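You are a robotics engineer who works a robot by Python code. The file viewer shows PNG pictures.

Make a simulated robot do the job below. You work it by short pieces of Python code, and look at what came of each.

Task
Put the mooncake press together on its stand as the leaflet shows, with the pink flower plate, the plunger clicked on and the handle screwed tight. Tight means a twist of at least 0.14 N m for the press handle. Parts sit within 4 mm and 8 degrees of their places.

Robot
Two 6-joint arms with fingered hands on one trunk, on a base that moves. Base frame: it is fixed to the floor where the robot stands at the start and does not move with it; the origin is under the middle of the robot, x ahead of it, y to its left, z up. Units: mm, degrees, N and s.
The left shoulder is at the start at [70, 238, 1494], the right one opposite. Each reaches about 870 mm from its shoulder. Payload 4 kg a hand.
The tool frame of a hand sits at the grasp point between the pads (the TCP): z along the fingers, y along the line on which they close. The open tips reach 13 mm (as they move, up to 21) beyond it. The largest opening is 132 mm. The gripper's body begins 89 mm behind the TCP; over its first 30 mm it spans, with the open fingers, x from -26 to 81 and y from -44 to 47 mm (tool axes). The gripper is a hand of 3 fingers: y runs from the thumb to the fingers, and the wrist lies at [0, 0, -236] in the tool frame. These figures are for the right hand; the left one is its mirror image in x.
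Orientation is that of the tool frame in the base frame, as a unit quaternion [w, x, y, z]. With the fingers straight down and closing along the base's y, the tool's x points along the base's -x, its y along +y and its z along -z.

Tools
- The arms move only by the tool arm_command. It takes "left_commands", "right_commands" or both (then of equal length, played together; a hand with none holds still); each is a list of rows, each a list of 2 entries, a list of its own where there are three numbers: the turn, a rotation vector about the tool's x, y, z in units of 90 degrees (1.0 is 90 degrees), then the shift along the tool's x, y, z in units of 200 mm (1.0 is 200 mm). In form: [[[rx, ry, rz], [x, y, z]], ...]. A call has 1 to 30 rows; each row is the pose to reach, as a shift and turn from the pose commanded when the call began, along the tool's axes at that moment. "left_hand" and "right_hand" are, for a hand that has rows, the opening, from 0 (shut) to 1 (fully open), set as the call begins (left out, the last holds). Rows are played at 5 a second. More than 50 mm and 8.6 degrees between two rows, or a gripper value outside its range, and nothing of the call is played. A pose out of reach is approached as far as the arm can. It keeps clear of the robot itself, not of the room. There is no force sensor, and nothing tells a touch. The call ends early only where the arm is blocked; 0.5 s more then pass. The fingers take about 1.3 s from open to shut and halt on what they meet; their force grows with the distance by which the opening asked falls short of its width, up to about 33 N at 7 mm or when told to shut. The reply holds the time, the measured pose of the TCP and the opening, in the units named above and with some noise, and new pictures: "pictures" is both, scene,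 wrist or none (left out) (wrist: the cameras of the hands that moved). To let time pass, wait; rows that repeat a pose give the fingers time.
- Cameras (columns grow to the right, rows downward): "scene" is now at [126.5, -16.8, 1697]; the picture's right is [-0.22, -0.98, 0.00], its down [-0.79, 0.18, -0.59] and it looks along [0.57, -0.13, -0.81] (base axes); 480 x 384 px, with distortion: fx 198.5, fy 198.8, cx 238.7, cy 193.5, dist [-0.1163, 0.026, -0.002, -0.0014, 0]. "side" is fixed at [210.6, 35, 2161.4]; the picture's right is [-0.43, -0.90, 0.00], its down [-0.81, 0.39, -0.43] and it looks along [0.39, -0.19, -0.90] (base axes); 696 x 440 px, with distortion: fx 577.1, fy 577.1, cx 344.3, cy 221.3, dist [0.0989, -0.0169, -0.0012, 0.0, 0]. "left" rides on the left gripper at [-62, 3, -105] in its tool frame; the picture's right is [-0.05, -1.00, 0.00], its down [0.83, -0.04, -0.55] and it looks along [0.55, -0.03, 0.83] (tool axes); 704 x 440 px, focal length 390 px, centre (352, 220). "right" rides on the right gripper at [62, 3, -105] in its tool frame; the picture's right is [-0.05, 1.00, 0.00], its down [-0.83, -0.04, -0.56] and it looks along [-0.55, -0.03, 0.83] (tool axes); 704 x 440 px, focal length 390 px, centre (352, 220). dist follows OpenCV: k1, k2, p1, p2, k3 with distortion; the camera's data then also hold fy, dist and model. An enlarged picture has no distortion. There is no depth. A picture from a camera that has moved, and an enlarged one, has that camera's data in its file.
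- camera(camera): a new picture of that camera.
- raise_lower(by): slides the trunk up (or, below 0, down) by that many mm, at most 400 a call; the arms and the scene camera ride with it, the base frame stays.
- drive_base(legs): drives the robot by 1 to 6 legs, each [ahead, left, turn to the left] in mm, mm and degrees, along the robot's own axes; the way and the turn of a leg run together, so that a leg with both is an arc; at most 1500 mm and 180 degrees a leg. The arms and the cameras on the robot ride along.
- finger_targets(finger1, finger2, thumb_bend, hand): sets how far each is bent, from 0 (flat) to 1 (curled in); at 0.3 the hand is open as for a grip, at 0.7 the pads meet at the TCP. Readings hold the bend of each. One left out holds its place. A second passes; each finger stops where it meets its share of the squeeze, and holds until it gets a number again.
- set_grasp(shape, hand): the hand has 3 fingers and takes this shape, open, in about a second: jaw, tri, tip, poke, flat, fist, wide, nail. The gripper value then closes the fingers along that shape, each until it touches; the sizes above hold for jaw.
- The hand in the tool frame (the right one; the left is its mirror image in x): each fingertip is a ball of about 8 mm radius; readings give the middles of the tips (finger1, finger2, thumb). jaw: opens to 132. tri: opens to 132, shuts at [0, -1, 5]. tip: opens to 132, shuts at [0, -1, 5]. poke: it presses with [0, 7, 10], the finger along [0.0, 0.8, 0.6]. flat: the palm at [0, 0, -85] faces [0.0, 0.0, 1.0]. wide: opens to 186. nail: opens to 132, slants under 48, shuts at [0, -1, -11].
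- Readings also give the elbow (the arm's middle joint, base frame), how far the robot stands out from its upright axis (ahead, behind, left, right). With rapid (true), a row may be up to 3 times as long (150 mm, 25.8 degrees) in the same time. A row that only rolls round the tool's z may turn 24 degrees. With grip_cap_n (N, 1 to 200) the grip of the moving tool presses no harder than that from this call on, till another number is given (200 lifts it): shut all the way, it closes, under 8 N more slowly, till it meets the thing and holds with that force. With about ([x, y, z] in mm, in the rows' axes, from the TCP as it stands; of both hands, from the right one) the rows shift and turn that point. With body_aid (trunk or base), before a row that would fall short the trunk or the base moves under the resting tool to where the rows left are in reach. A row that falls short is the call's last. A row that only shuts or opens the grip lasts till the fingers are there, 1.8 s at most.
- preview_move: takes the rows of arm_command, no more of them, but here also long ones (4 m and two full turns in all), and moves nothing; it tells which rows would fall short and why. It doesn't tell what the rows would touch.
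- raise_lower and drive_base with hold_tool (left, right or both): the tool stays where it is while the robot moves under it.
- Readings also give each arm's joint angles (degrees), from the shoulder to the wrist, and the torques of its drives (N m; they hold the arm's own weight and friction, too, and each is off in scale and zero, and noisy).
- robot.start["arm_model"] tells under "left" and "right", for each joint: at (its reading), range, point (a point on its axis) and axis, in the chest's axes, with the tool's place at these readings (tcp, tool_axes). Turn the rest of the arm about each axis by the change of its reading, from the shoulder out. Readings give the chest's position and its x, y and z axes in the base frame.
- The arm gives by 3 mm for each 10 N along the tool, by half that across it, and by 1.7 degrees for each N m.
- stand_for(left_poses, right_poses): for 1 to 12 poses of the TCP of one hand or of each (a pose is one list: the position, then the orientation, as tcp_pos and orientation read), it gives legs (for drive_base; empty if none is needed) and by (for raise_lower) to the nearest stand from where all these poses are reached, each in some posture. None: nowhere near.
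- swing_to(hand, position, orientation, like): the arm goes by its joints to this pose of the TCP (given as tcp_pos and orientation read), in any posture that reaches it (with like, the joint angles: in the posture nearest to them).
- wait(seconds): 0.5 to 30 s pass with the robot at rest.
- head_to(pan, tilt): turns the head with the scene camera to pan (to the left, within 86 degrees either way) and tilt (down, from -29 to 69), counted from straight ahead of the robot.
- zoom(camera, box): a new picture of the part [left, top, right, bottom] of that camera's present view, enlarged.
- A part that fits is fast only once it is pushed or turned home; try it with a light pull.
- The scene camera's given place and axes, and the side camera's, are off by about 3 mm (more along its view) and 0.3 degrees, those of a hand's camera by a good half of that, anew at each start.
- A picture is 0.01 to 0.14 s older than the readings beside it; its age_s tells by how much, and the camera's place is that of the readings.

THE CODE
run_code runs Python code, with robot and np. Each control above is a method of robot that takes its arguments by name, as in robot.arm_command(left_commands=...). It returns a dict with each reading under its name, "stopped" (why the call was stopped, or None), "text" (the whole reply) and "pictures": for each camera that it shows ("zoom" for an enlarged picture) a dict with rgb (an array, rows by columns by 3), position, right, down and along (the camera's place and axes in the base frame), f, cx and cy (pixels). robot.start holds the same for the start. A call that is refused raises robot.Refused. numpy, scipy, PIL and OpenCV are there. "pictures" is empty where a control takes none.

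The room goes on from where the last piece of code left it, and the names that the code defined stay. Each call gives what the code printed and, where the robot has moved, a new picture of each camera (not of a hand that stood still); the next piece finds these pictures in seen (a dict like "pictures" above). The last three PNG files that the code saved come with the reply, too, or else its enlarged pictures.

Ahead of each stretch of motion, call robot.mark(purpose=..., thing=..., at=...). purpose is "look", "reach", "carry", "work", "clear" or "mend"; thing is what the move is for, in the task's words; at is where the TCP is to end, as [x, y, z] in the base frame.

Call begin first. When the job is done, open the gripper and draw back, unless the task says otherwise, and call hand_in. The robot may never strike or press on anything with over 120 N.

Request:
begin()

```text
The code runs in /workdir/runs/start0.
time: 0.0
left_tcp_pos: [599.7, 164.5, 1098.8]
left_orientation: [0.0, 0.0, 1.0, 0.0]
left_finger_gap: 131.9
left_shape: jaw
left_bend: [0.3, 0.3, 0.3]
left_fingertips: [[-11.8, 73.5, 4.7], [12.0, 74.0, 5.4], [0.5, -75.7, 4.6]]
left_joint angles: [37.8, -9.2, 0.0, 71.0, -7.7, -109.0, 93.2]
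left_joint torques: [15.84, -1.6, -0.16, 5.49, 0.01, -0.09, -0.09]
left_elbow: [287.9, 187.8, 1266.3]
right_tcp_pos: [508.9, -276.8, 1075.9]
right_orientation: [-0.001, 0.0, 1.0, 0.0]
right_finger_gap: 132.0
right_shape: jaw
right_bend: [0.3, 0.3, 0.3]
right_fingertips: [[11.9, 74.2, 4.0], [-12.2, 74.7, 4.5], [-0.1, -75.1, 3.5]]
right_joint angles: [20.0, 6.8, 0.0, 95.4, 7.1, -115.3, -89.3]
right_joint torques: [11.52, 1.22, 0.02, 5.01, -0.01, 0.0, 0.02]
right_elbow: [206.7, -277.7, 1208.3]
trunk travel left (down, up): [-940.0, 0.0]
robot x, y, heading: [4.8, -0.1, 0.1]
stands out: [686.0, 252.0, 300.0, 362.0]
chest position: [4.1, -0.4, 1493.6]
chest axes: [[1.0, 0.0, -0.003], [0.0, 1.0, 0.0004], [0.003, -0.0004, 1.0]]
head pan, tilt: [-12.7, 53.8]
at 0 s; pictures: scene, right, left, side
```

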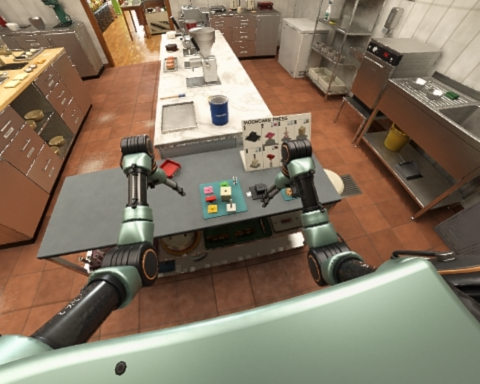

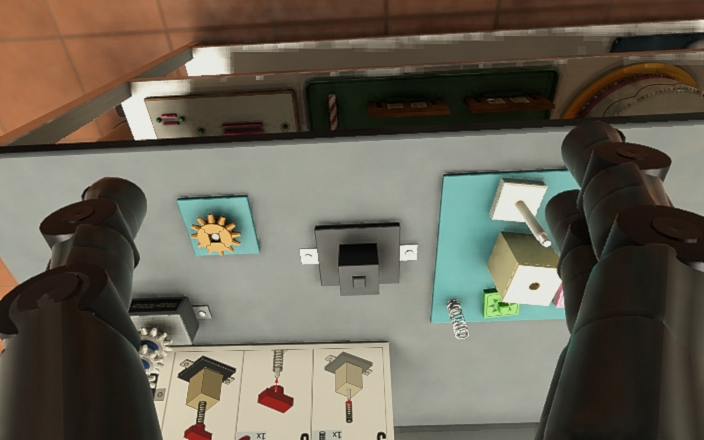

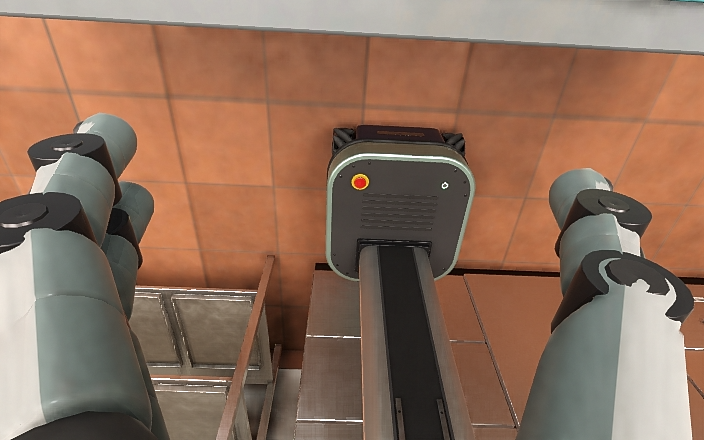

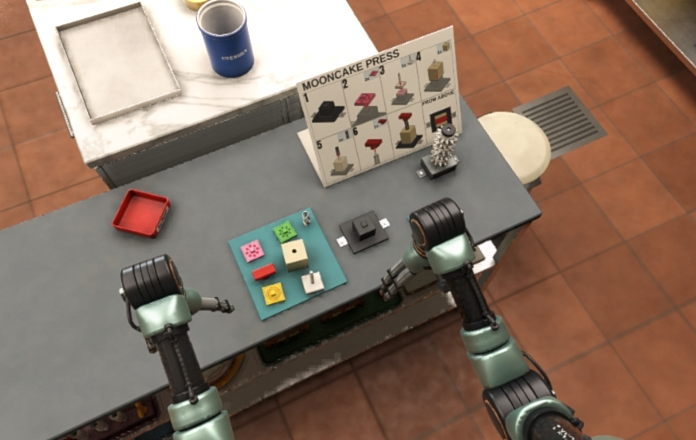

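```python
from PIL import Image
import cv2
def save(rgb,name):
    Image.fromarray(rgb).save(name)
r=robot.zoom(camera="side",box=[290,15,480,195])
print(r['text'])
z=r['pictures']['zoom']; print({k:v for k,v in z.items() if k!='rgb'}, z['rgb'].shape)
save(z['rgb'],'leaf.png')
r=robot.zoom(camera="side",box=[220,190,400,330])
save(r['pictures']['zoom']['rgb'],'parts.png')
r=robot.zoom(camera="scene",box=[235,105,320,180])
save(r['pictures']['zoom']['rgb'],'leaf2.png')
print(robot.start.keys())
print(robot.start['arm_model'])
```

```text
2.48 times; it has an f, cx and cy of its own
{'position': array([ 210.6,   35. , 2161.4]), 'right': array([-0.4308, -0.9025,  0.    ]), 'down': array([-0.8145,  0.3888, -0.4306]), 'along': array([ 0.3886, -0.1855, -0.9025]), 'f': 1433.5, 'cx': 247.6, 'cy': 505.4, 'age_s': 0.03} (441, 696, 3)
dict_keys(['stopped', 'text', 'time', 'left_tcp_pos', 'left_orientation', 'left_finger_gap', 'left_shape', 'left_bend', 'left_fingertips', 'left_joint angles', 'left_joint torques', 'left_elbow', 'right_tcp_pos', 'right_orientation', 'right_finger_gap', 'right_shape', 'right_bend', 'right_fingertips', 'right_joint angles', 'right_joint torques', 'right_elbow', 'trunk travel left (down, up)', 'robot x, y, heading', 'stands out', 'chest position', 'chest axes', 'head pan, tilt', 'pictures', 'arm_model'])
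{'left': {'at': [37.83, -9.18, 0.0, 71.03, -7.66, -108.97, 93.18], 'range': [[-66.0, 170.0], [-23.0, 147.0], [0.0, 0.0], [2.0, 144.0], [-164.0, 164.0], [-115.0, 115.0], [-172.0, 172.0]], 'point': [[65.6, 168.4, 0.6], [65.6, 238.2, 0.5], [124.0, 222.9, -74.2], [284.0, 187.0, -230.3], [388.7, 177.2, -225.1], [590.9, 166.1, -154.4], [591.2, 166.1, -209.4]], 'axis': [[0.0, -1.0, 0.0004], [0.788, 0.0002, 0.6157], [0.0, 0.0, 0.0], [-0.0983, -0.9871, 0.1261], [-0.9427, 0.0517, -0.3295], [-0.0549, -0.9985, 0.0003], [-0.0048, 0.0006, 1.0]], 'slides': [False, False, False, False, False, False, False], 'tcp': [592.0, 166.0, -390.7], 'tool_axes': [[-1.0, -0.0006, -0.0048], [-0.0006, 1.0, -0.0006], [0.0048, -0.0006, -1.0]]}, 'right': {'at': [20.05, 6.83, 0.0, 95.38, 7.1, -115.28, -89.29], 'range': [[-66.0, 170.0], [-23.0, 147.0], [0.0, 0.0], [2.0, 144.0], [-164.0, 164.0], [-115.0, 115.0], [-172.0, 172.0]], 'point': [[65.6, -167.3, 0.7], [65.6, -237.1, 0.7], [98.6, -248.6, -88.9], [203.6, -275.3, -287.6], [307.6, -277.7, -270.8], [501.1, -275.3, -178.3], [501.3, -275.3, -233.3]], 'axis': [[0.0, -1.0, 0.0004], [-0.9384, -0.0001, -0.3456], [0.0, 0.0, 0.0], [-0.0411, -0.9929, 0.112], [0.9021, 0.0113, 0.4314], [0.0123, -0.9999, 0.0005], [0.0049, -0.0005, -1.0]], 'slides': [False, False, False, False, False, False, False], 'tcp': [502.2, -275.4, -414.6], 'tool_axes': [[-1.0, 0.0001, -0.0049], [0.0001, 1.0, -0.0005], [0.0049, -0.0005, -1.0]]}}
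at 0 s; pictures: leaf.png, parts.png, leaf2.png
```

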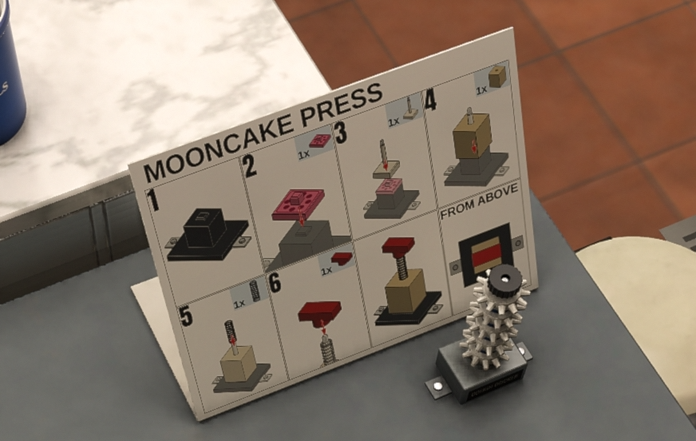

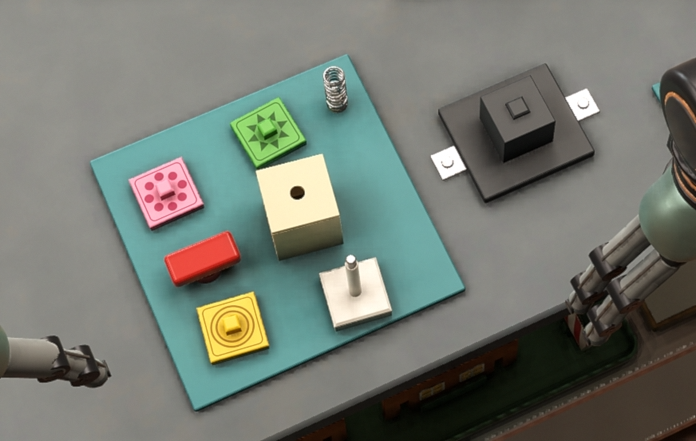

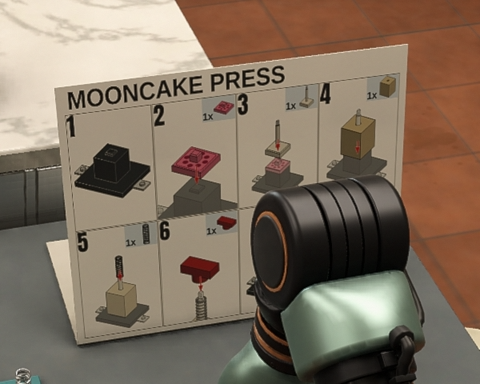

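```python
def zm(cam,box,name=None):
    r=robot.zoom(camera=cam,box=box)
    z=r['pictures']['zoom']
    if name: save(z['rgb'],name)
    return z
z=zm("side",[300,55,385,125],'a.png')
z=zm("side",[375,35,465,105],'b.png')
z=zm("side",[385,85,470,155],'c.png')
```

```text
at 0 s; pictures: a.png, b.png, c.png
```

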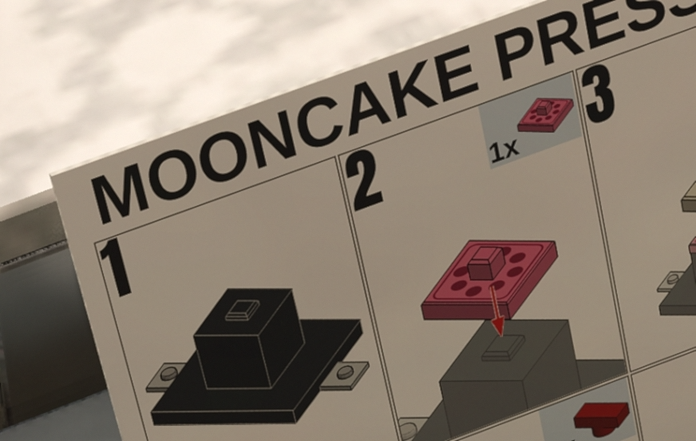

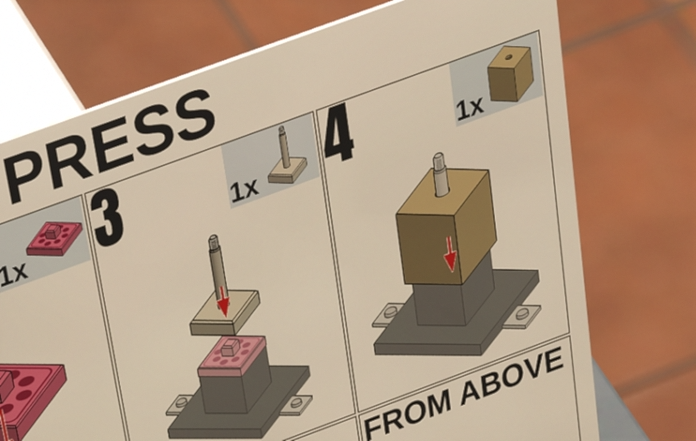

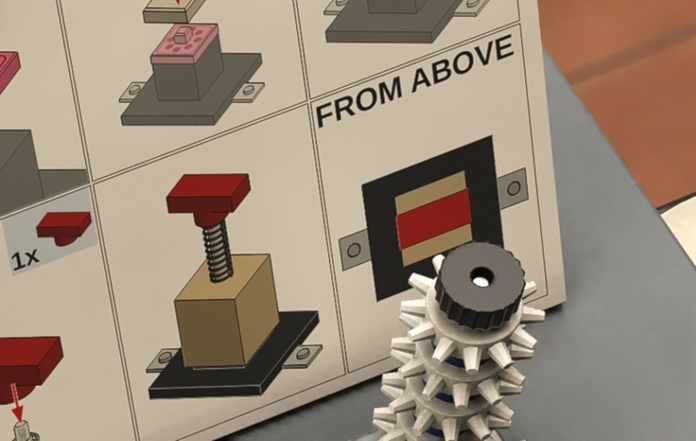

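```python
z=zm("side",[315,115,400,185],'a.png')
z=zm("right",[160,335,400,440],None); save(z['rgb'][::-1,::-1].copy(),'b.png')
z=zm("right",[420,160,600,350],None); save(z['rgb'][::-1,::-1].copy(),'c.png')
```

```text
at 0 s; pictures: a.png, b.png, c.png
```

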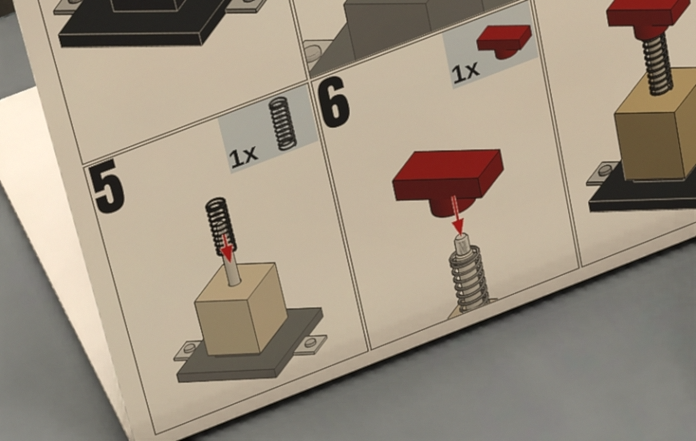

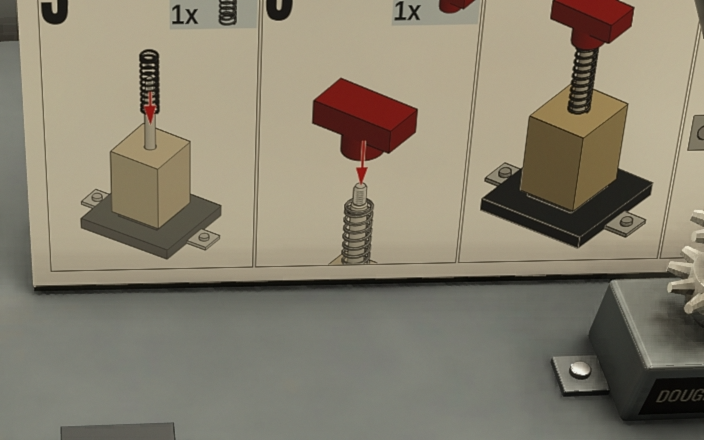

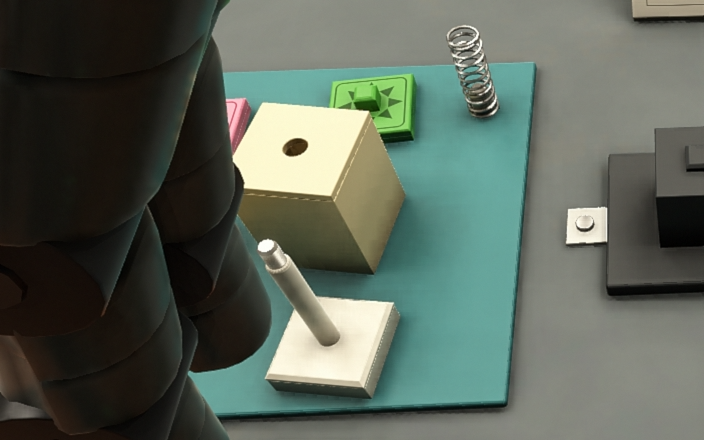

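```python
S0=robot.camera(camera="side")['pictures']['side']
print({k:v for k,v in S0.items() if k!='rgb'})
zS1=zm("side",[232,226,282,276],'a.png')
zS2=zm("side",[330,200,395,260],'b.png')
zR1=zm("right",[295,205,425,305],'c.png')
for z in (zS1,zS2,zR1): print({k:v for k,v in z.items() if k!='rgb'})
```

```text
{'position': array([ 210.6,   35. , 2161.4]), 'right': array([-0.4308, -0.9025,  0.    ]), 'down': array([-0.8145,  0.3888, -0.4306]), 'along': array([ 0.3886, -0.1855, -0.9025]), 'f': 577.1, 'cx': 344.3, 'cy': 221.3, 'fy': 577.1, 'dist': array([ 0.0989, -0.0169, -0.0012,  0.    ,  0.    ]), 'model': 'radial', 'age_s': 0.03}
{'position': array([ 210.6,   35. , 2161.4]), 'right': array([-0.4308, -0.9025,  0.    ]), 'down': array([-0.8145,  0.3888, -0.4306]), 'along': array([ 0.3886, -0.1855, -0.9025]), 'f': 5091.1, 'cx': 1116.0, 'cy': -41.3, 'age_s': 0.03}
{'position': array([ 210.6,   35. , 2161.4]), 'right': array([-0.4308, -0.9025,  0.    ]), 'down': array([-0.8145,  0.3888, -0.4306]), 'along': array([ 0.3886, -0.1855, -0.9025]), 'f': 4238.1, 'cx': 214.5, 'cy': 156.3, 'age_s': 0.03}
{'position': array([ 446.5, -272.1, 1181.8]), 'right': array([ 0.0508,  0.9987, -0.0023]), 'down': array([ 0.8313, -0.041 ,  0.5544]), 'along': array([ 0.5535, -0.03  , -0.8322]), 'f': 1716.3, 'cx': 316.8, 'cy': 66.0, 'age_s': 0.033}
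at 0 s; pictures: a.png, b.png, c.png
```

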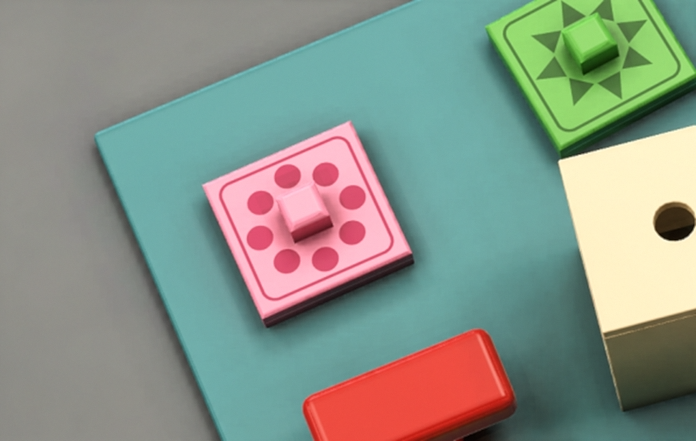

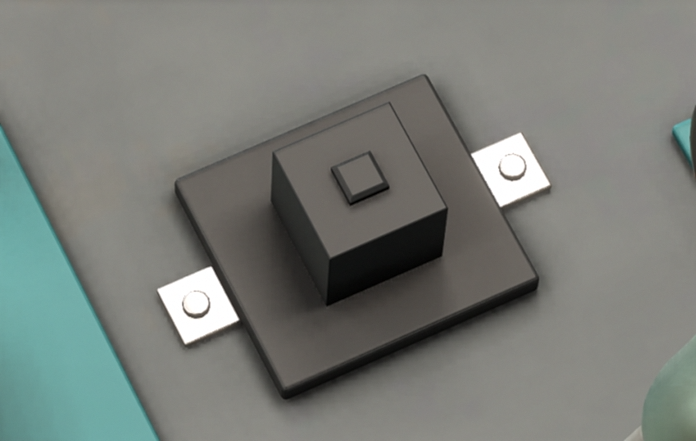

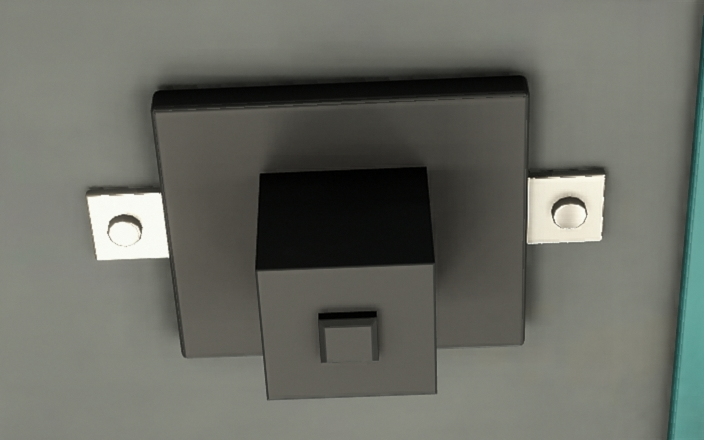

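```python
np.set_printoptions(precision=1,suppress=True,linewidth=150)
def ray(c,u,v):
    if 'dist' in c and c['dist'] is not None:
        K=np.array([[c['f'],0,c['cx']],[0,c.get('fy',c['f']),c['cy']],[0,0,1.]])
        p=cv2.undistortPoints(np.array([[[u,v]]],float),K,np.array(c['dist'],float))[0,0]
        x,y=p
    else:
        x=(u-c['cx'])/c['f']; y=(v-c['cy'])/c['f']
    d=np.array(c['along'])+x*np.array(c['right'])+y*np.array(c['down'])
    return np.array(c['position'],float),d/np.linalg.norm(d)
def tri(*obs):
    A=np.zeros((3,3));b=np.zeros(3);rs=[]
    for c,u,v in obs:
        o,d=ray(c,u,v);M=np.eye(3)-np.outer(d,d);A+=M;b+=M@o;rs.append((o,M))
    p=np.linalg.solve(A,b)
    return p,np.array([np.linalg.norm(M@(p-o)) for o,M in rs])
def onz(c,u,v,z):
    o,d=ray(c,u,v);return o+d*(z-o[2])/d[2]
def proj(c,p):
    q=np.array(p,float)-c['position']
    x=q@c['right']/(q@c['along']);y=q@c['down']/(q@c['along'])
    if 'dist' in c:
        k1,k2,p1,p2,k3=c['dist'];r2=x*x+y*y;s=1+k1*r2+k2*r2*r2+k3*r2**3
        x,y=x*s+2*p1*x*y+p2*(r2+2*x*x),y*s+p1*(r2+2*y*y)+2*p2*x*y
    return np.array([c['cx']+c['f']*x,c['cy']+c.get('fy',c['f'])*y])
pairs={'top far-left':((272,152),(437,393)),'top far-right':((390,103),(267,400)),'top near-right':((447,208),(256,268)),'top near-left':((330,258),(434,263)),
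'blk base near-left':((327,304),(427,167)),'blk base near-right':((442,256),(260,173)),
'screw L':((196,303),(570,215)),'screw R':((512,165),(124,233)),'boss':((360,174),(349,342)),
'plate far-left':((175,182),(525,345)),'plate far-right':((427,73),(183,358)),'plate near-right':((540,277),(151,110)),'plate near-left':((283,390),(530,94))}
for k,(a,b) in pairs.items(): print(k,*tri((zS2,*a),(zR1,*b)))
zS3=zm("side",[270,225,340,300],'a.png')
zR2=zm("right",[470,170,580,320],'b.png')
zS4=zm("side",[270,200,325,245],'c.png')
```

```text
top far-left [ 768.9 -255.2  852.2] [2.8 2.8]
top far-right [ 766.5 -299.5  855.3] [3. 3.]
top near-right [ 723.8 -299.7  852.4] [2.8 2.8]
top near-left [ 725.1 -255.6  851. ] [2.7 2.7]
blk base near-left [ 725.7 -255.5  810.6] [2.5 2.5]
blk base near-right [ 723.7 -299.9  813.1] [2.9 2.9]
screw L [ 748.1 -215.7  805.2] [2.7 2.7]
screw R [ 744.7 -338.8  811. ] [3. 3.]
boss [ 746.7 -277.7  855.7] [2.6 2.6]
plate far-left [ 790.3 -227.9  812. ] [2.8 2.8]
plate far-right [ 788.  -326.5  815.8] [2.7 2.7]
plate near-right [ 701.2 -326.8  814.1] [2.8 2.8]
plate near-left [ 704.7 -228.   807.8] [2.6 2.6]
at 0 s; pictures: a.png, b.png, c.png
```

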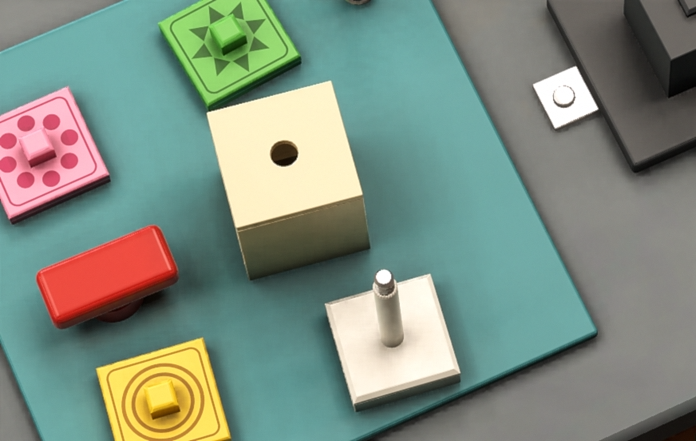

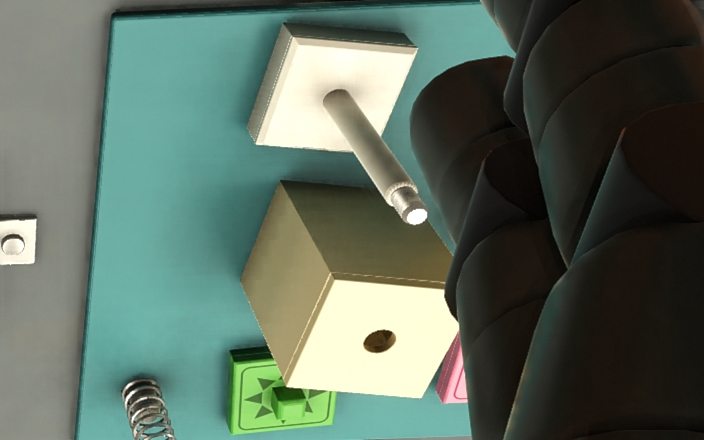

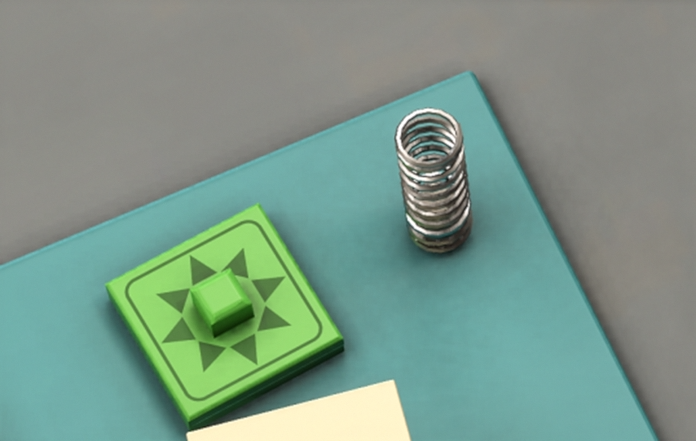

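```python
pairs2={'rod tip':((385,277),(416,215)),'sleeve hole':((284,153),(379,341)),'sl top near-right':((363,194),(331,274)),'sl top far-right':((331,81),(286,386)),'sl top far-left':((207,111),(421,397)),
'sl bot near-right':((370,247),(281,181)),'pl top near-right':((460,375),(290,37)),'pl top near-left':((354,402),(418,47)),'pl top far-right':((431,274),(255,145)),'mat near-right':((597,333),(112,13)),
'green stub':((227,32),(288,408)),'green near-right':((300,57),(231,363)),}
for k,(a,b) in pairs2.items(): print(k,*tri((zS3,*a),(zR2,*b)))
R0=robot.start['pictures']['right'];C0=robot.start['pictures']['scene']
for uv in [(10,150),(200,141),(400,135),(690,121)]: print('edge',onz(R0,*uv,800))
print('pink',onz(zS1,303,206,822),[onz(zS1,*uv,812) for uv in [(203,184),(351,121),(413,253),(263,318)]])
print('handle',[onz(zS3,*uv,835) for uv in [(36,273),(159,224),(178,266),(55,318)]])
print('spring',onz(zS4,430,137,855),onz(zS4,440,226,804))
print(robot.stand_for(right_poses=[[746,-277,860,0,0,1,0],[746,-277,1020,0,0,1,0],[790,-10,815,0,0,1,0],[810,-170,840,0,0,1,0]])['text'])
zC=zm("scene",[190,170,290,230],'a.png')
zL=zm("left",[280,90,520,290],'b.png')
zR3=zm("right",[425,280,525,350],'c.png')
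```

```text
rod tip [ 674.3 -101.   889.2] [1.9 1.9]
sleeve hole [750.  -88.4 867.2] [2.2 2.2]
sl top near-right [ 720.4 -110.4  863.3] [1.6 1.6]
sl top far-right [ 771.  -119.1  867.9] [2.4 2.4]
sl top far-left [780.3 -66.7 867.7] [1.7 1.7]
sl bot near-right [ 720.1 -109.9  805.1] [2.1 2.1]
pl top near-right [ 650.1 -119.8  811.4] [2.6 2.6]
pl top near-left [656.1 -74.3 814.5] [1.3 1.3]
pl top far-right [ 694.2 -127.2  816.1] [2.5 2.5]
mat near-right [ 646.4 -181.8  795.2] [1.7 1.7]
green stub [831.9 -93.6 822.1] [3. 3.]
green near-right [ 811.6 -118.7  813.2] [3.3 3.3]
edge [ 594.3 -641.   800. ]
edge [ 594.3 -438.3  800. ]
edge [ 598.1 -231.3  800. ]
edge [597.9  59.1 800. ]
pink [816.7   2.4 822. ] [array([840. ,  25.6, 812. ]), array([840. , -20.2, 812. ]), array([794.1, -20.9, 812. ]), array([794. ,  25.1, 812. ])]
handle [array([756.3,  24.4, 835. ]), array([754.4, -30.1, 835. ]), array([733.7, -30.1, 835. ]), array([734.5,  24.6, 835. ])]
spring [ 833.2 -154.9  855. ] [ 832.3 -154.1  804. ]
legs: [[225.0, 75.0, 0.0], [0.0, 0.0, 15.0]]
by: -200.0
at 0 s; pictures: scene, side, a.png, b.png, c.png
```

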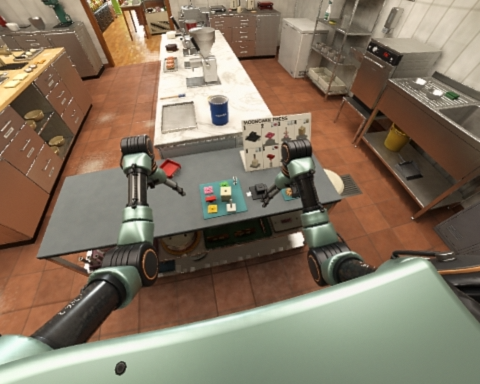

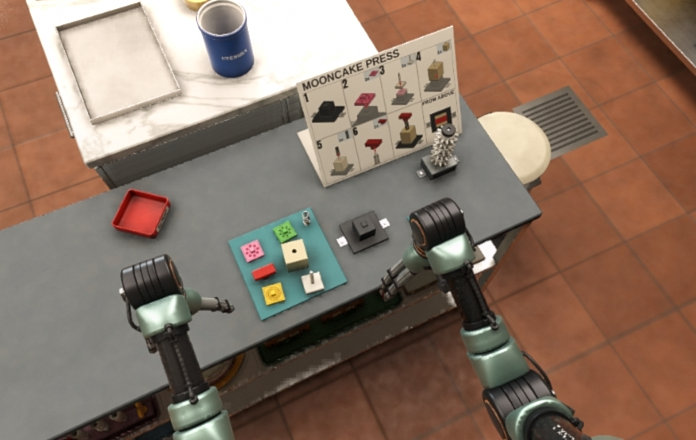

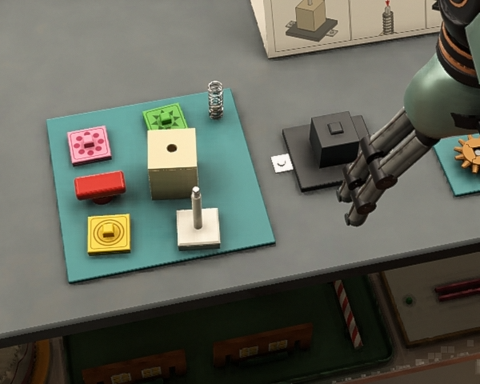

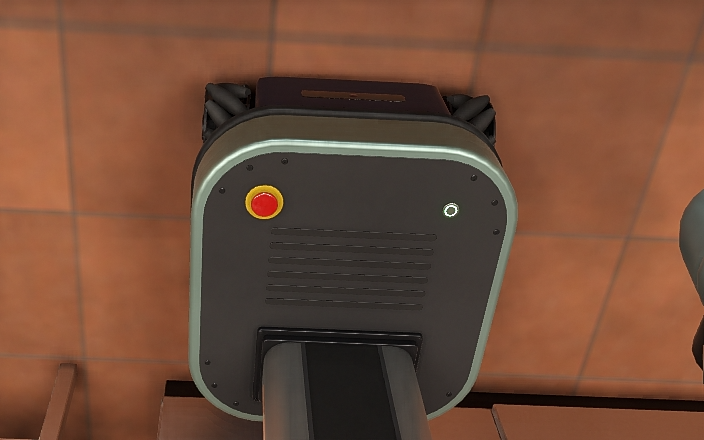

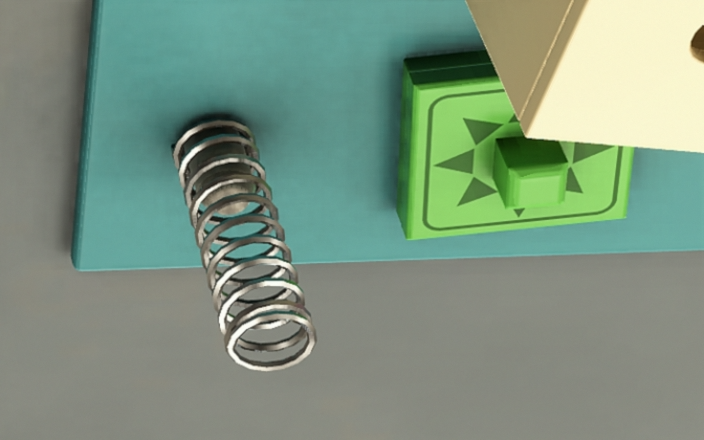

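```python
from scipy.spatial.transform import Rotation as Rot
from scipy.optimize import least_squares
L0=robot.start['pictures']['left']
for z in (0,60,150,250,300): print(z,onz(L0,400,126,z),onz(L0,335,130,z),onz(L0,400,141,z))
AM=robot.start['arm_model']
def fk(side,q,full=False):
    m=AM[side];R=np.eye(3);t=np.zeros(3);pts=[]
    for i in range(7):
        a=np.array(m['axis'][i]);p=np.array(m['point'][i])
        pts.append(R@p+t)
        if np.linalg.norm(a)<.5: continue
        Ri=Rot.from_rotvec(a/np.linalg.norm(a)*np.radians(q[i]-m['at'][i])).as_matrix()
        t=t+R@(p-Ri@p);R=R@Ri
    P=R@np.array(m['tcp'])+t;RR=R@np.array(m['tool_axes']).T
    return (P,RR,pts) if full else (P,RR)
def Rdown(yaw): # yaw about base z from the start orientation
    return Rot.from_euler('z',yaw,degrees=True).as_matrix()@np.diag([-1.,1,-1])
def ik(side,P,R,chest,heading=0,q0=None):
    m=AM[side];H=Rot.from_euler('z',heading,degrees=True).as_matrix()
    Pc=H.T@(np.array(P)-chest);Rc=H.T@R
    idx=[0,1,3,4,5,6];q=np.array(q0 if q0 is not None else m['at'],float)
    lo=np.array([m['range'][i][0] for i in idx]);hi=np.array([m['range'][i][1] for i in idx])
    def f(x):
        q[idx]=x;p,r=fk(side,q)
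        return np.r_[p-Pc,300*Rot.from_matrix(r@Rc.T).as_rotvec()]
    s=least_squares(f,np.clip(q[idx],lo+.1,hi-.1),bounds=(lo,hi));q[idx]=s.x
    return q.copy(),np.linalg.norm(s.fun)
T={'pink':([815,3,812],0),'pinkup':([815,3,930],0),'handle':([745,-3,830],0),'plunger':([674,-100,850],0),'plup':([674,-100,960],0),'sleeve':([750,-88,850],0),'spring':([833,-155,840],0),'stand':([746,-277,860],0),'standhi':([746,-277,1020],0)}
for ch in ([230,75,1493],[230,100,1440],[260,80,1493],[260,100,1440],[260,100,1400],[280,100,1440]):
    print(ch)
    for k,(p,y) in T.items():
        q,e=ik('right',p,Rdown(y),np.array(ch,float)); print('  ',k,q,round(e,1))
```

```text
0 [223.9  -8.6   0. ] [199.8 198.7   0. ] [173.3 -14.7   0. ]
60 [245.6   0.2  60. ] [222.6 197.2  60. ] [197.5  -5.6  60. ]
150 [278.1  13.4 150. ] [256.9 194.9 150. ] [233.8   8.  150. ]
250 [314.2  28.1 250. ] [295.  192.4 250. ] [274.1  23.2 250. ]
300 [332.2  35.4 300. ] [314.1 191.1 300. ] [294.2  30.8 300. ]
[230, 75, 1493]
   pink [ 42.6 -13.4   0.   10.7 -11.8 -49.7 -74. ] 56.3
   pinkup [ 46.4 -15.3   0.   21.9 -11.2 -69.8 -74.8] 0.0
   handle [ 40.8 -14.5   0.   10.7 -13.6 -53.2 -72.2] 1.3
   plunger [  8.5  -7.7   0.   68.5  -7.8 -77.4 -87.1] 0.0
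   plup [  5.7 -10.5   0.   91.9 -10.5 -97.7 -90.3] 0.0
   sleeve [ 26.8  -7.4   0.   42.3  -7.  -69.6 -84.2] 0.0
   spring [ 45.9  -0.6   0.   10.7  -0.5 -53.4 -89.3] 35.7
   stand [ 26.   11.7   0.   44.3  11.1 -71.3 -98.8] 0.0
   standhi [  20.6   16.7    0.    81.2   16.  -102.3  -92.6] 0.0
[230, 100, 1440]
   pink [ 46.8 -12.1   0.   10.7  -9.6 -56.5 -76.1] 23.0
   pinkup [ 37.1 -14.7   0.   48.8 -11.7 -87.  -80.3] 0.0
   handle [ 24.1 -14.3   0.   50.8 -13.4 -76.2 -80.8] 0.0
   plunger [  6.   -5.4   0.   81.8  -5.3 -88.1 -89.2] 0.0
   plup [   6.9   -7.3    0.   100.7   -7.6 -107.7  -91.4] 0.0
   sleeve [ 21.5  -5.7   0.   61.   -5.3 -82.8 -87.2] 0.0
   spring [ 50.2   1.6   0.   10.7   1.2 -60.2 -91.8] 9.0
   stand [ 22.4  15.9   0.   58.6  14.8 -82.2 -98.3] 0.0
   standhi [  22.9   22.     0.    85.9   21.5 -109.2  -91.6] 0.0
[260, 80, 1493]
   pink [ 41.3 -13.5   0.   10.7 -12.4 -50.2 -73.5] 36.4
   pinkup [ 32.8 -16.5   0.   45.2 -14.  -79.6 -78.3] 0.0
   handle [ 23.9 -15.4   0.   39.8 -15.4 -65.5 -77.1] 0.0
   plunger [  2.6  -7.7   0.   75.6  -7.8 -78.6 -88.1] 0.0
   plup [  0.2 -10.8   0.   98.2 -10.9 -98.4 -91.5] 0.0
   sleeve [ 18.7  -7.5   0.   54.7  -7.4 -73.8 -85.5] 0.0
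   spring [ 44.7  -0.2   0.   10.7  -0.1 -54.1 -89.8] 15.6
   stand [ 18.3  13.2   0.   55.5  13.  -74.8 -97.7] 0.0
   standhi [  14.9   19.5    0.    88.5   19.4 -103.6  -90.5] 0.0
[260, 100, 1440]
   pink [ 45.6 -12.6   0.   10.7 -10.4 -57.3 -75.3] 3.3
   pinkup [ 29.3 -16.3   0.   61.  -14.1 -91.4 -82.2] 0.0
   handle [ 16.8 -15.6   0.   61.2 -15.2 -79.1 -82.4] 0.0
   plunger [  0.5  -5.9   0.   88.2  -5.9 -88.9 -89.8] 0.0
   plup [   1.6   -8.3    0.   106.8   -8.7 -108.4  -92.5] 0.0
   sleeve [ 15.1  -6.2   0.   70.1  -6.  -85.4 -87.9] 0.0
   spring [ 37.    1.7   0.   34.7   1.5 -71.8 -91.5] 0.0
   stand [ 15.6  17.4   0.   67.8  16.8 -84.6 -96.5] 0.0
   standhi [  17.1   24.9    0.    93.3   25.4 -110.3  -88.5] 0.0
[260, 100, 1400]
   pink [ 34.1 -13.9   0.   39.3 -11.9 -74.6 -78.9] 0.0
   pinkup [ 29.2 -17.5   0.   68.1 -15.3 -98.4 -83.5] 0.0
   handle [ 14.9 -17.3   0.   70.9 -16.7 -86.7 -84.4] 0.0
   plunger [  0.1  -6.7   0.   95.8  -6.7 -96.1 -90.7] 0.0
   plup [   3.5   -9.4    0.   111.9  -10.4 -115.   -93.9] 1.9
   sleeve [ 14.2  -6.8   0.   78.5  -6.6 -92.9 -88.6] 0.0
   spring [ 32.7   1.9   0.   49.6   1.6 -82.4 -91.2] 0.0
   stand [ 14.6  19.2   0.   76.1  18.6 -91.6 -94.5] 0.0
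   standhi [  19.1   27.2    0.    97.2   28.9 -115.   -86.3] 4.2
[280, 100, 1440]
   pink [ 33.6 -13.4   0.   32.2 -12.1 -67.1 -77.7] 0.0
   pinkup [ 24.7 -17.4   0.   67.7 -15.8 -93.5 -83.5] 0.0
   handle [ 12.4 -16.5   0.   66.9 -16.3 -80.4 -83.5] 0.0
   plunger [ -3.1  -6.3   0.   92.1  -6.3 -89.1 -90.2] 0.0
   plup [  -1.9   -9.     0.   110.6   -9.5 -108.7  -93.3] 0.0
   sleeve [ 11.1  -6.6   0.   75.3  -6.4 -86.7 -88.3] 0.0
   spring [ 30.2   1.8   0.   46.    1.6 -76.4 -91.3] 0.0
   stand [ 11.4  18.5   0.   73.2  18.2 -85.6 -95.3] 0.0
   standhi [  13.3   27.2    0.    98.    28.3 -110.5  -86.1] 0.0
at 0 s; pictures: none, as the robot has not moved
```

```python
def vheight(c,top,bot,zb):
    b=onz(c,*bot,zb)
    hs=np.linspace(0,120,2401);e=[np.linalg.norm(proj(c,b+[0,0,h])-top) for h in hs]
    i=int(np.argmin(e));return round(hs[i],1),round(e[i],1),b
print('green plate',vheight(zR3,(413,85),(404,58),803))
print('green stub',vheight(zR3,(508,174),(494,139),812))
print('plunger base',vheight(zR2,(291,38),(284,24),803),vheight(zR2,(418,47),(408,35),803))
print('rod',vheight(zR2,(416,215),(336,101),815))
print('sleeve',vheight(zR2,(331,274),(281,181),803))
print('spring',vheight(zR3,(270,340),(214,143),803))
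print('block',vheight(zR1,(434,263),(427,167),811),vheight(zR1,(256,268),(260,173),811))
z=zm("side",[370,255,430,305],'a.png')
z=zm("left",[520,150,680,300],'b.png')
z=zm("left",[20,100,180,280],'c.png')
```

```text
green plate (np.float64(7.8), np.float64(1.8), array([ 816.8, -118. ,  803. ]))
green stub (np.float64(9.8), np.float64(1.0), array([832.3, -99.6, 812. ]))
plunger base (np.float64(10.0), np.float64(2.3), array([ 651.9, -120.2,  803. ])) (np.float64(9.1), np.float64(0.4), array([658.8, -73.3, 803. ]))
rod (np.float64(71.2), np.float64(1.7), array([ 679. , -100.3,  815. ]))
sleeve (np.float64(58.1), np.float64(0.7), array([ 723.9, -109.8,  803. ]))
spring (np.float64(53.2), np.float64(1.7), array([ 840. , -155.6,  803. ]))
block (np.float64(39.8), np.float64(1.3), array([ 727.3, -257.4,  811. ])) (np.float64(39.4), np.float64(0.6), array([ 727.1, -302.6,  811. ]))
at 0 s; pictures: a.png, b.png, c.png
```

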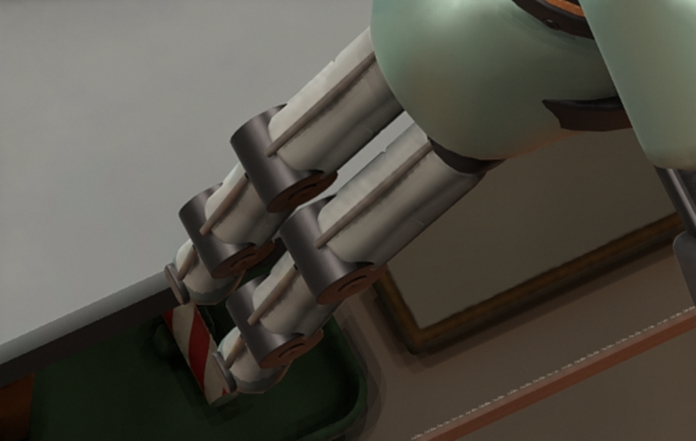

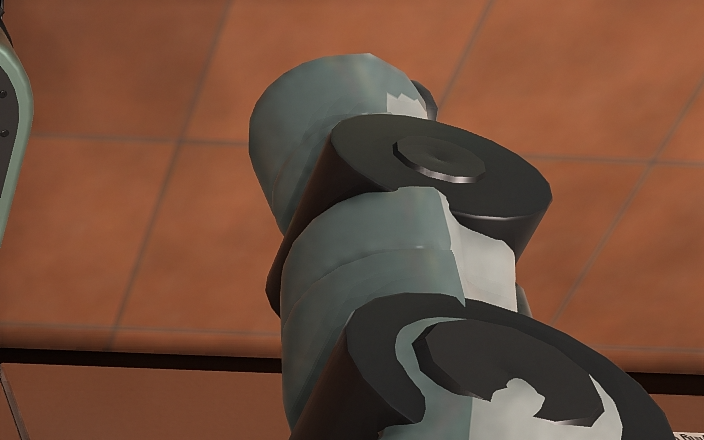

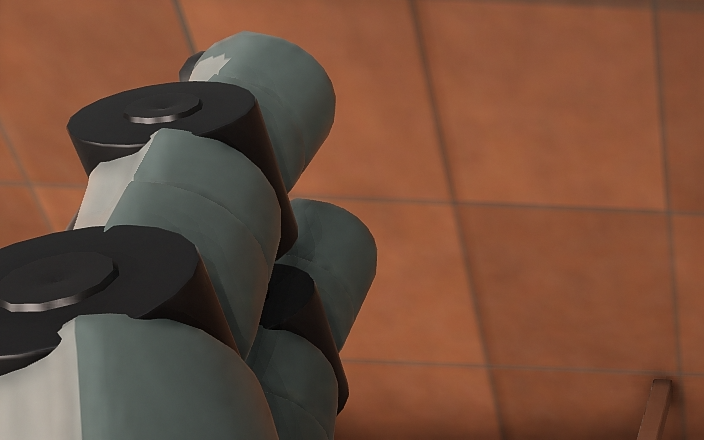

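```python
np.set_printoptions(precision=2,suppress=True,linewidth=170)
for i in range(4):
    r=robot.camera(camera="right");c=r['pictures']['right']
    print(c['position'],c['along']*100,c['right']*100)
print(r.keys());print(r['text'])
for ch in ([245,130,1420],[245,130,1400],[250,150,1410],[255,120,1420]):
    print(ch)
    T={'pink':([817,2,824],0),'pinkup':([817,2,930],0),'handle':([745,-3,835],-90),'plunger':([677,-100,826],-8),'plup':([677,-100,930],0),'sleeve':([752,-88,865],-10),'sleeveup':([752,-88,1015],-10),'spring':([838,-155,855],0),'stand':([748,-279,875],0),'standhi':([748,-279,1020],0)}
    for k,(p,y) in T.items():
        q,e=ik('right',p,Rdown(y),np.array(ch,float)); print('  ',k,q,round(e,1))
```

```text
[ 446.5 -272.1 1181.8] [ 55.35  -3.   -83.22] [ 5.08 99.87 -0.23]
[ 446.5 -272.1 1181.8] [ 55.35  -3.   -83.22] [ 5.08 99.87 -0.23]
[ 446.5 -272.1 1181.8] [ 55.35  -3.   -83.22] [ 5.08 99.87 -0.23]
[ 446.5 -272.1 1181.8] [ 55.35  -3.   -83.22] [ 5.08 99.87 -0.23]
dict_keys(['stopped', 'text', 'taken', 'pictures'])
taken
[245, 130, 1420]
   pink [ 39.99 -10.28   0.    28.61  -8.35 -69.43 -80.37] 0.0
   pinkup [ 32.04 -12.68   0.    61.52 -10.71 -94.3  -83.97] 0.0
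   handle [ 17.9  -12.58   0.    65.55 -11.99 -84.16   5.2 ] 0.0
   plunger [  3.84  -1.08   0.    84.02  -1.05 -88.03 -81.89] 0.0
   plup [   4.49   -1.45    0.    102.15   -1.48 -106.81  -90.31] 0.0
   sleeve [ 17.46  -2.51   0.    73.57  -2.36 -91.21 -79.29] 0.0
   sleeveup [  21.1    -3.53    0.     94.73   -3.71 -115.    -80.35] 8.9
   spring [ 40.07   4.62   0.    35.75   3.66 -76.11 -93.87] 0.0
   stand [ 19.3   21.44   0.    67.26  20.2  -88.19 -98.13] 0.0
   standhi [  21.76   28.55    0.     88.33   28.27 -110.47  -90.84] 0.0
[245, 130, 1400]
   pink [ 36.41 -10.75   0.    38.73  -8.86 -75.96 -81.38] 0.0
   pinkup [ 32.1  -13.12   0.    64.98 -11.14 -97.79 -84.44] 0.0
   handle [ 17.2  -13.21   0.    70.09 -12.58 -87.96   4.46] 0.0
   plunger [  3.48  -1.14   0.    88.07  -1.11 -91.72 -81.96] 0.0
   plup [   5.3    -1.53    0.    104.9    -1.59 -110.36  -90.41] 0.0
   sleeve [ 17.29  -2.63   0.    77.41  -2.49 -94.89 -79.42] 0.0
   sleeveup [  21.45   -3.91    0.     96.04   -4.34 -115.    -80.57] 23.3
   spring [ 37.94   4.8    0.    43.22   3.85 -81.44 -93.54] 0.0
   stand [ 18.9   22.42   0.    71.21  21.17 -91.6  -97.06] 0.0
   standhi [  22.98   29.42    0.     90.1    29.47 -113.24  -89.94] 0.0
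[250, 150, 1410]
   pink [ 34.86  -8.82   0.    39.96  -7.43 -75.42 -83.03] 0.0
   pinkup [ 30.45 -10.84   0.    66.42  -9.37 -97.4  -85.65] 0.0
   handle [ 16.08 -10.69   0.    70.55 -10.25 -87.11   3.55] 0.0
   plunger [  2.72   2.     0.    87.1    2.03 -89.99 -82.1 ] 0.0
   plup [   3.99    2.72    0.    104.55    2.89 -108.69  -89.27] 0.0
   sleeve [ 16.34   0.11   0.    77.01   0.13 -93.51 -80.02] 0.0
   sleeveup [  20.24    0.18    0.     96.69    0.23 -115.    -79.96] 18.5
   spring [ 37.72   6.75   0.    41.42   5.44 -79.55 -95.15] 0.0
   stand [ 18.75  24.37   0.    68.32  23.01 -89.03 -98.77] 0.0
   standhi [  21.58   32.28    0.     88.41   31.99 -110.4   -90.9 ] 0.0
[255, 120, 1420]
   pink [ 36.32 -11.52   0.    34.71  -9.69 -71.99 -80.07] 0.0
   pinkup [ 30.04 -14.24   0.    64.27 -12.3  -95.14 -83.84] 0.0
   handle [ 15.99 -14.13   0.    67.72 -13.6  -84.52   5.33] 0.0
   plunger [  2.01  -2.65   0.    86.06  -2.62 -88.25 -81.82] 0.0
   plup [   2.73   -3.61    0.    104.12   -3.74 -106.99  -90.91] 0.0
   sleeve [ 15.52  -3.94   0.    76.14  -3.77 -91.87 -79.06] 0.0
   sleeveup [  19.15   -5.7     0.     97.06   -6.16 -115.    -80.85] 11.6
   spring [ 36.27   3.78   0.    42.44   3.13 -78.95 -92.85] 0.0
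   stand [ 16.75  21.05   0.    71.21  20.13 -89.31 -96.65] 0.0
   standhi [  19.7    28.36    0.     91.76   28.7  -111.41  -89.1 ] 0.0
at 0 s; pictures: none, as the robot has not moved
```

```python
robot.mark(purpose="reach",thing="pink flower plate",at=[817,2,824])
r=robot.drive_base(legs=[[246,125,0]])
print(r['stopped'],r['right_tcp_pos'],r['robot x, y, heading'])
r=robot.raise_lower(by=-70)
print(r['text'])
last=r
```

```text
None [754.7, -149.9, 1075.7] [246.3, 125.4, 0.0]
time: 4.0
left_tcp_pos: [844.0, 290.8, 1029.5]
left_orientation: [0.0, 0.0, 1.0, 0.0]
left_finger_gap: 131.9
left_shape: jaw
left_bend: [0.3, 0.3, 0.3]
left_fingertips: [[-11.8, 73.5, 4.7], [12.0, 74.0, 5.4], [0.5, -75.7, 4.6]]
left_joint angles: [38.0, -9.1, 0.0, 71.0, -7.6, -109.1, 93.2]
left_joint torques: [15.48, -1.63, -0.32, 5.25, 0.02, -0.03, -0.05]
left_elbow: [533.3, 310.4, 1197.3]
right_tcp_pos: [753.8, -151.0, 1007.4]
right_orientation: [-0.001, 0.0, 1.0, 0.001]
right_finger_gap: 132.0
right_shape: jaw
right_bend: [0.3, 0.3, 0.3]
right_fingertips: [[11.9, 74.2, 4.0], [-12.2, 74.7, 4.5], [-0.1, -75.1, 3.5]]
right_joint angles: [20.2, 6.8, 0.0, 95.2, 7.1, -115.3, -89.3]
right_joint torques: [10.98, 0.64, -0.1, 5.1, -0.03, 0.03, -0.03]
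right_elbow: [455.6, -151.3, 1137.4]
trunk travel left (down, up): [-870.0, 70.0]
robot x, y, heading: [246.2, 125.4, 0.0]
stands out: [686.0, 257.0, 300.0, 362.0]
chest position: [249.3, 124.5, 1424.1]
chest axes: [[1.0, -0.0001, -0.0031], [0.0001, 1.0, 0.0004], [0.0031, -0.0004, 1.0]]
head pan, tilt: [-12.7, 53.8]
at 4 s; pictures: scene, right, left, side
```

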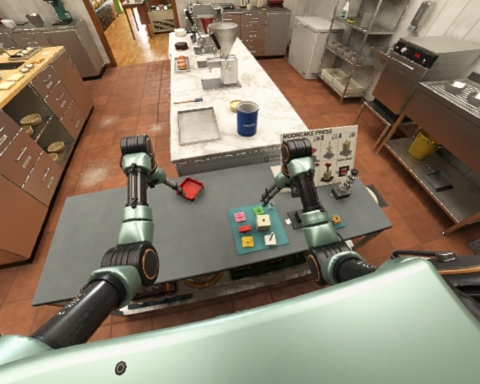

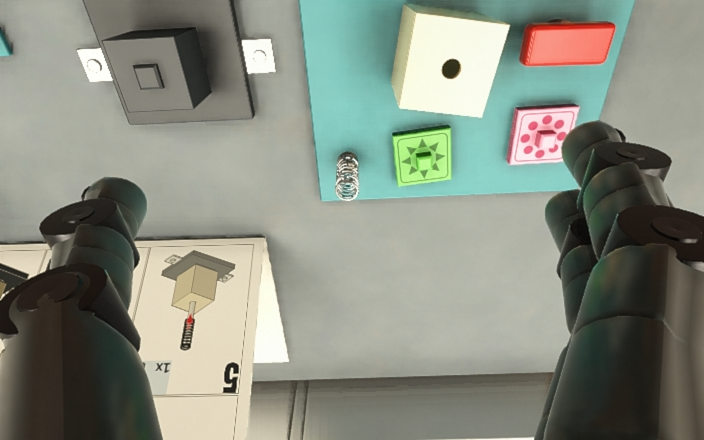

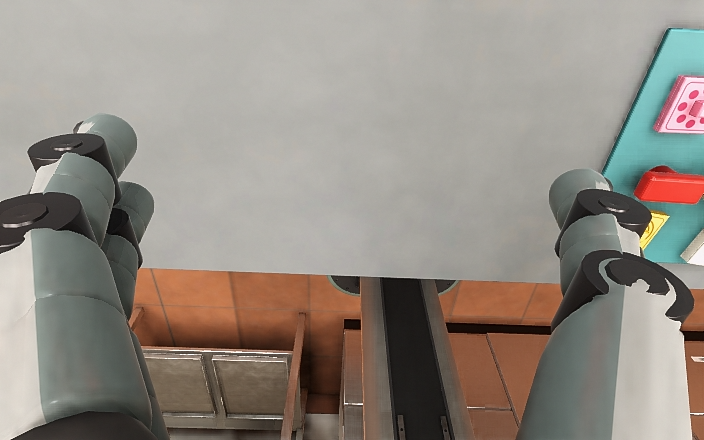

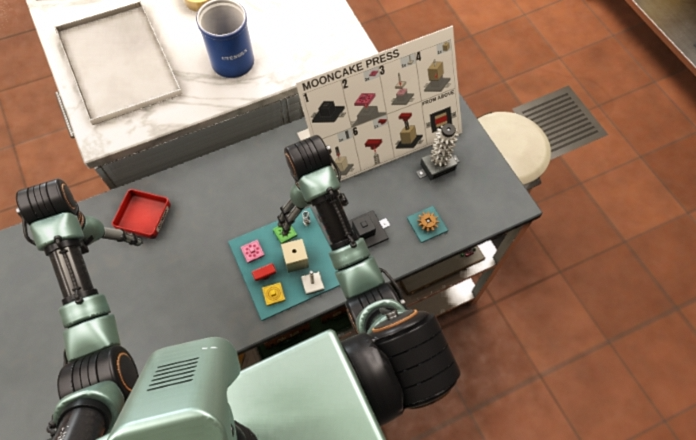

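```python
R1=seen['right']
print({k:v for k,v in R1.items() if k!='rgb'})
z1stand=zm("right",[70,0,280,130],'a.png')
z1pink=zm("right",[490,95,607,168],'b.png')
z1sl=zm("right",[380,0,630,130],'c.png')
z1spr=zm("right",[310,125,460,210])
z1block=zm("right",[95,25,212,118])
```

```text
{'position': array([ 692.8, -146.7, 1111.9]), 'right': array([0.05, 1.  , 0.  ]), 'down': array([ 0.83, -0.04,  0.55]), 'along': array([ 0.55, -0.03, -0.83]), 'f': 390.1, 'cx': 352.0, 'cy': 220.0, 'age_s': 0.029}
at 4 s; pictures: a.png, b.png, c.png
```

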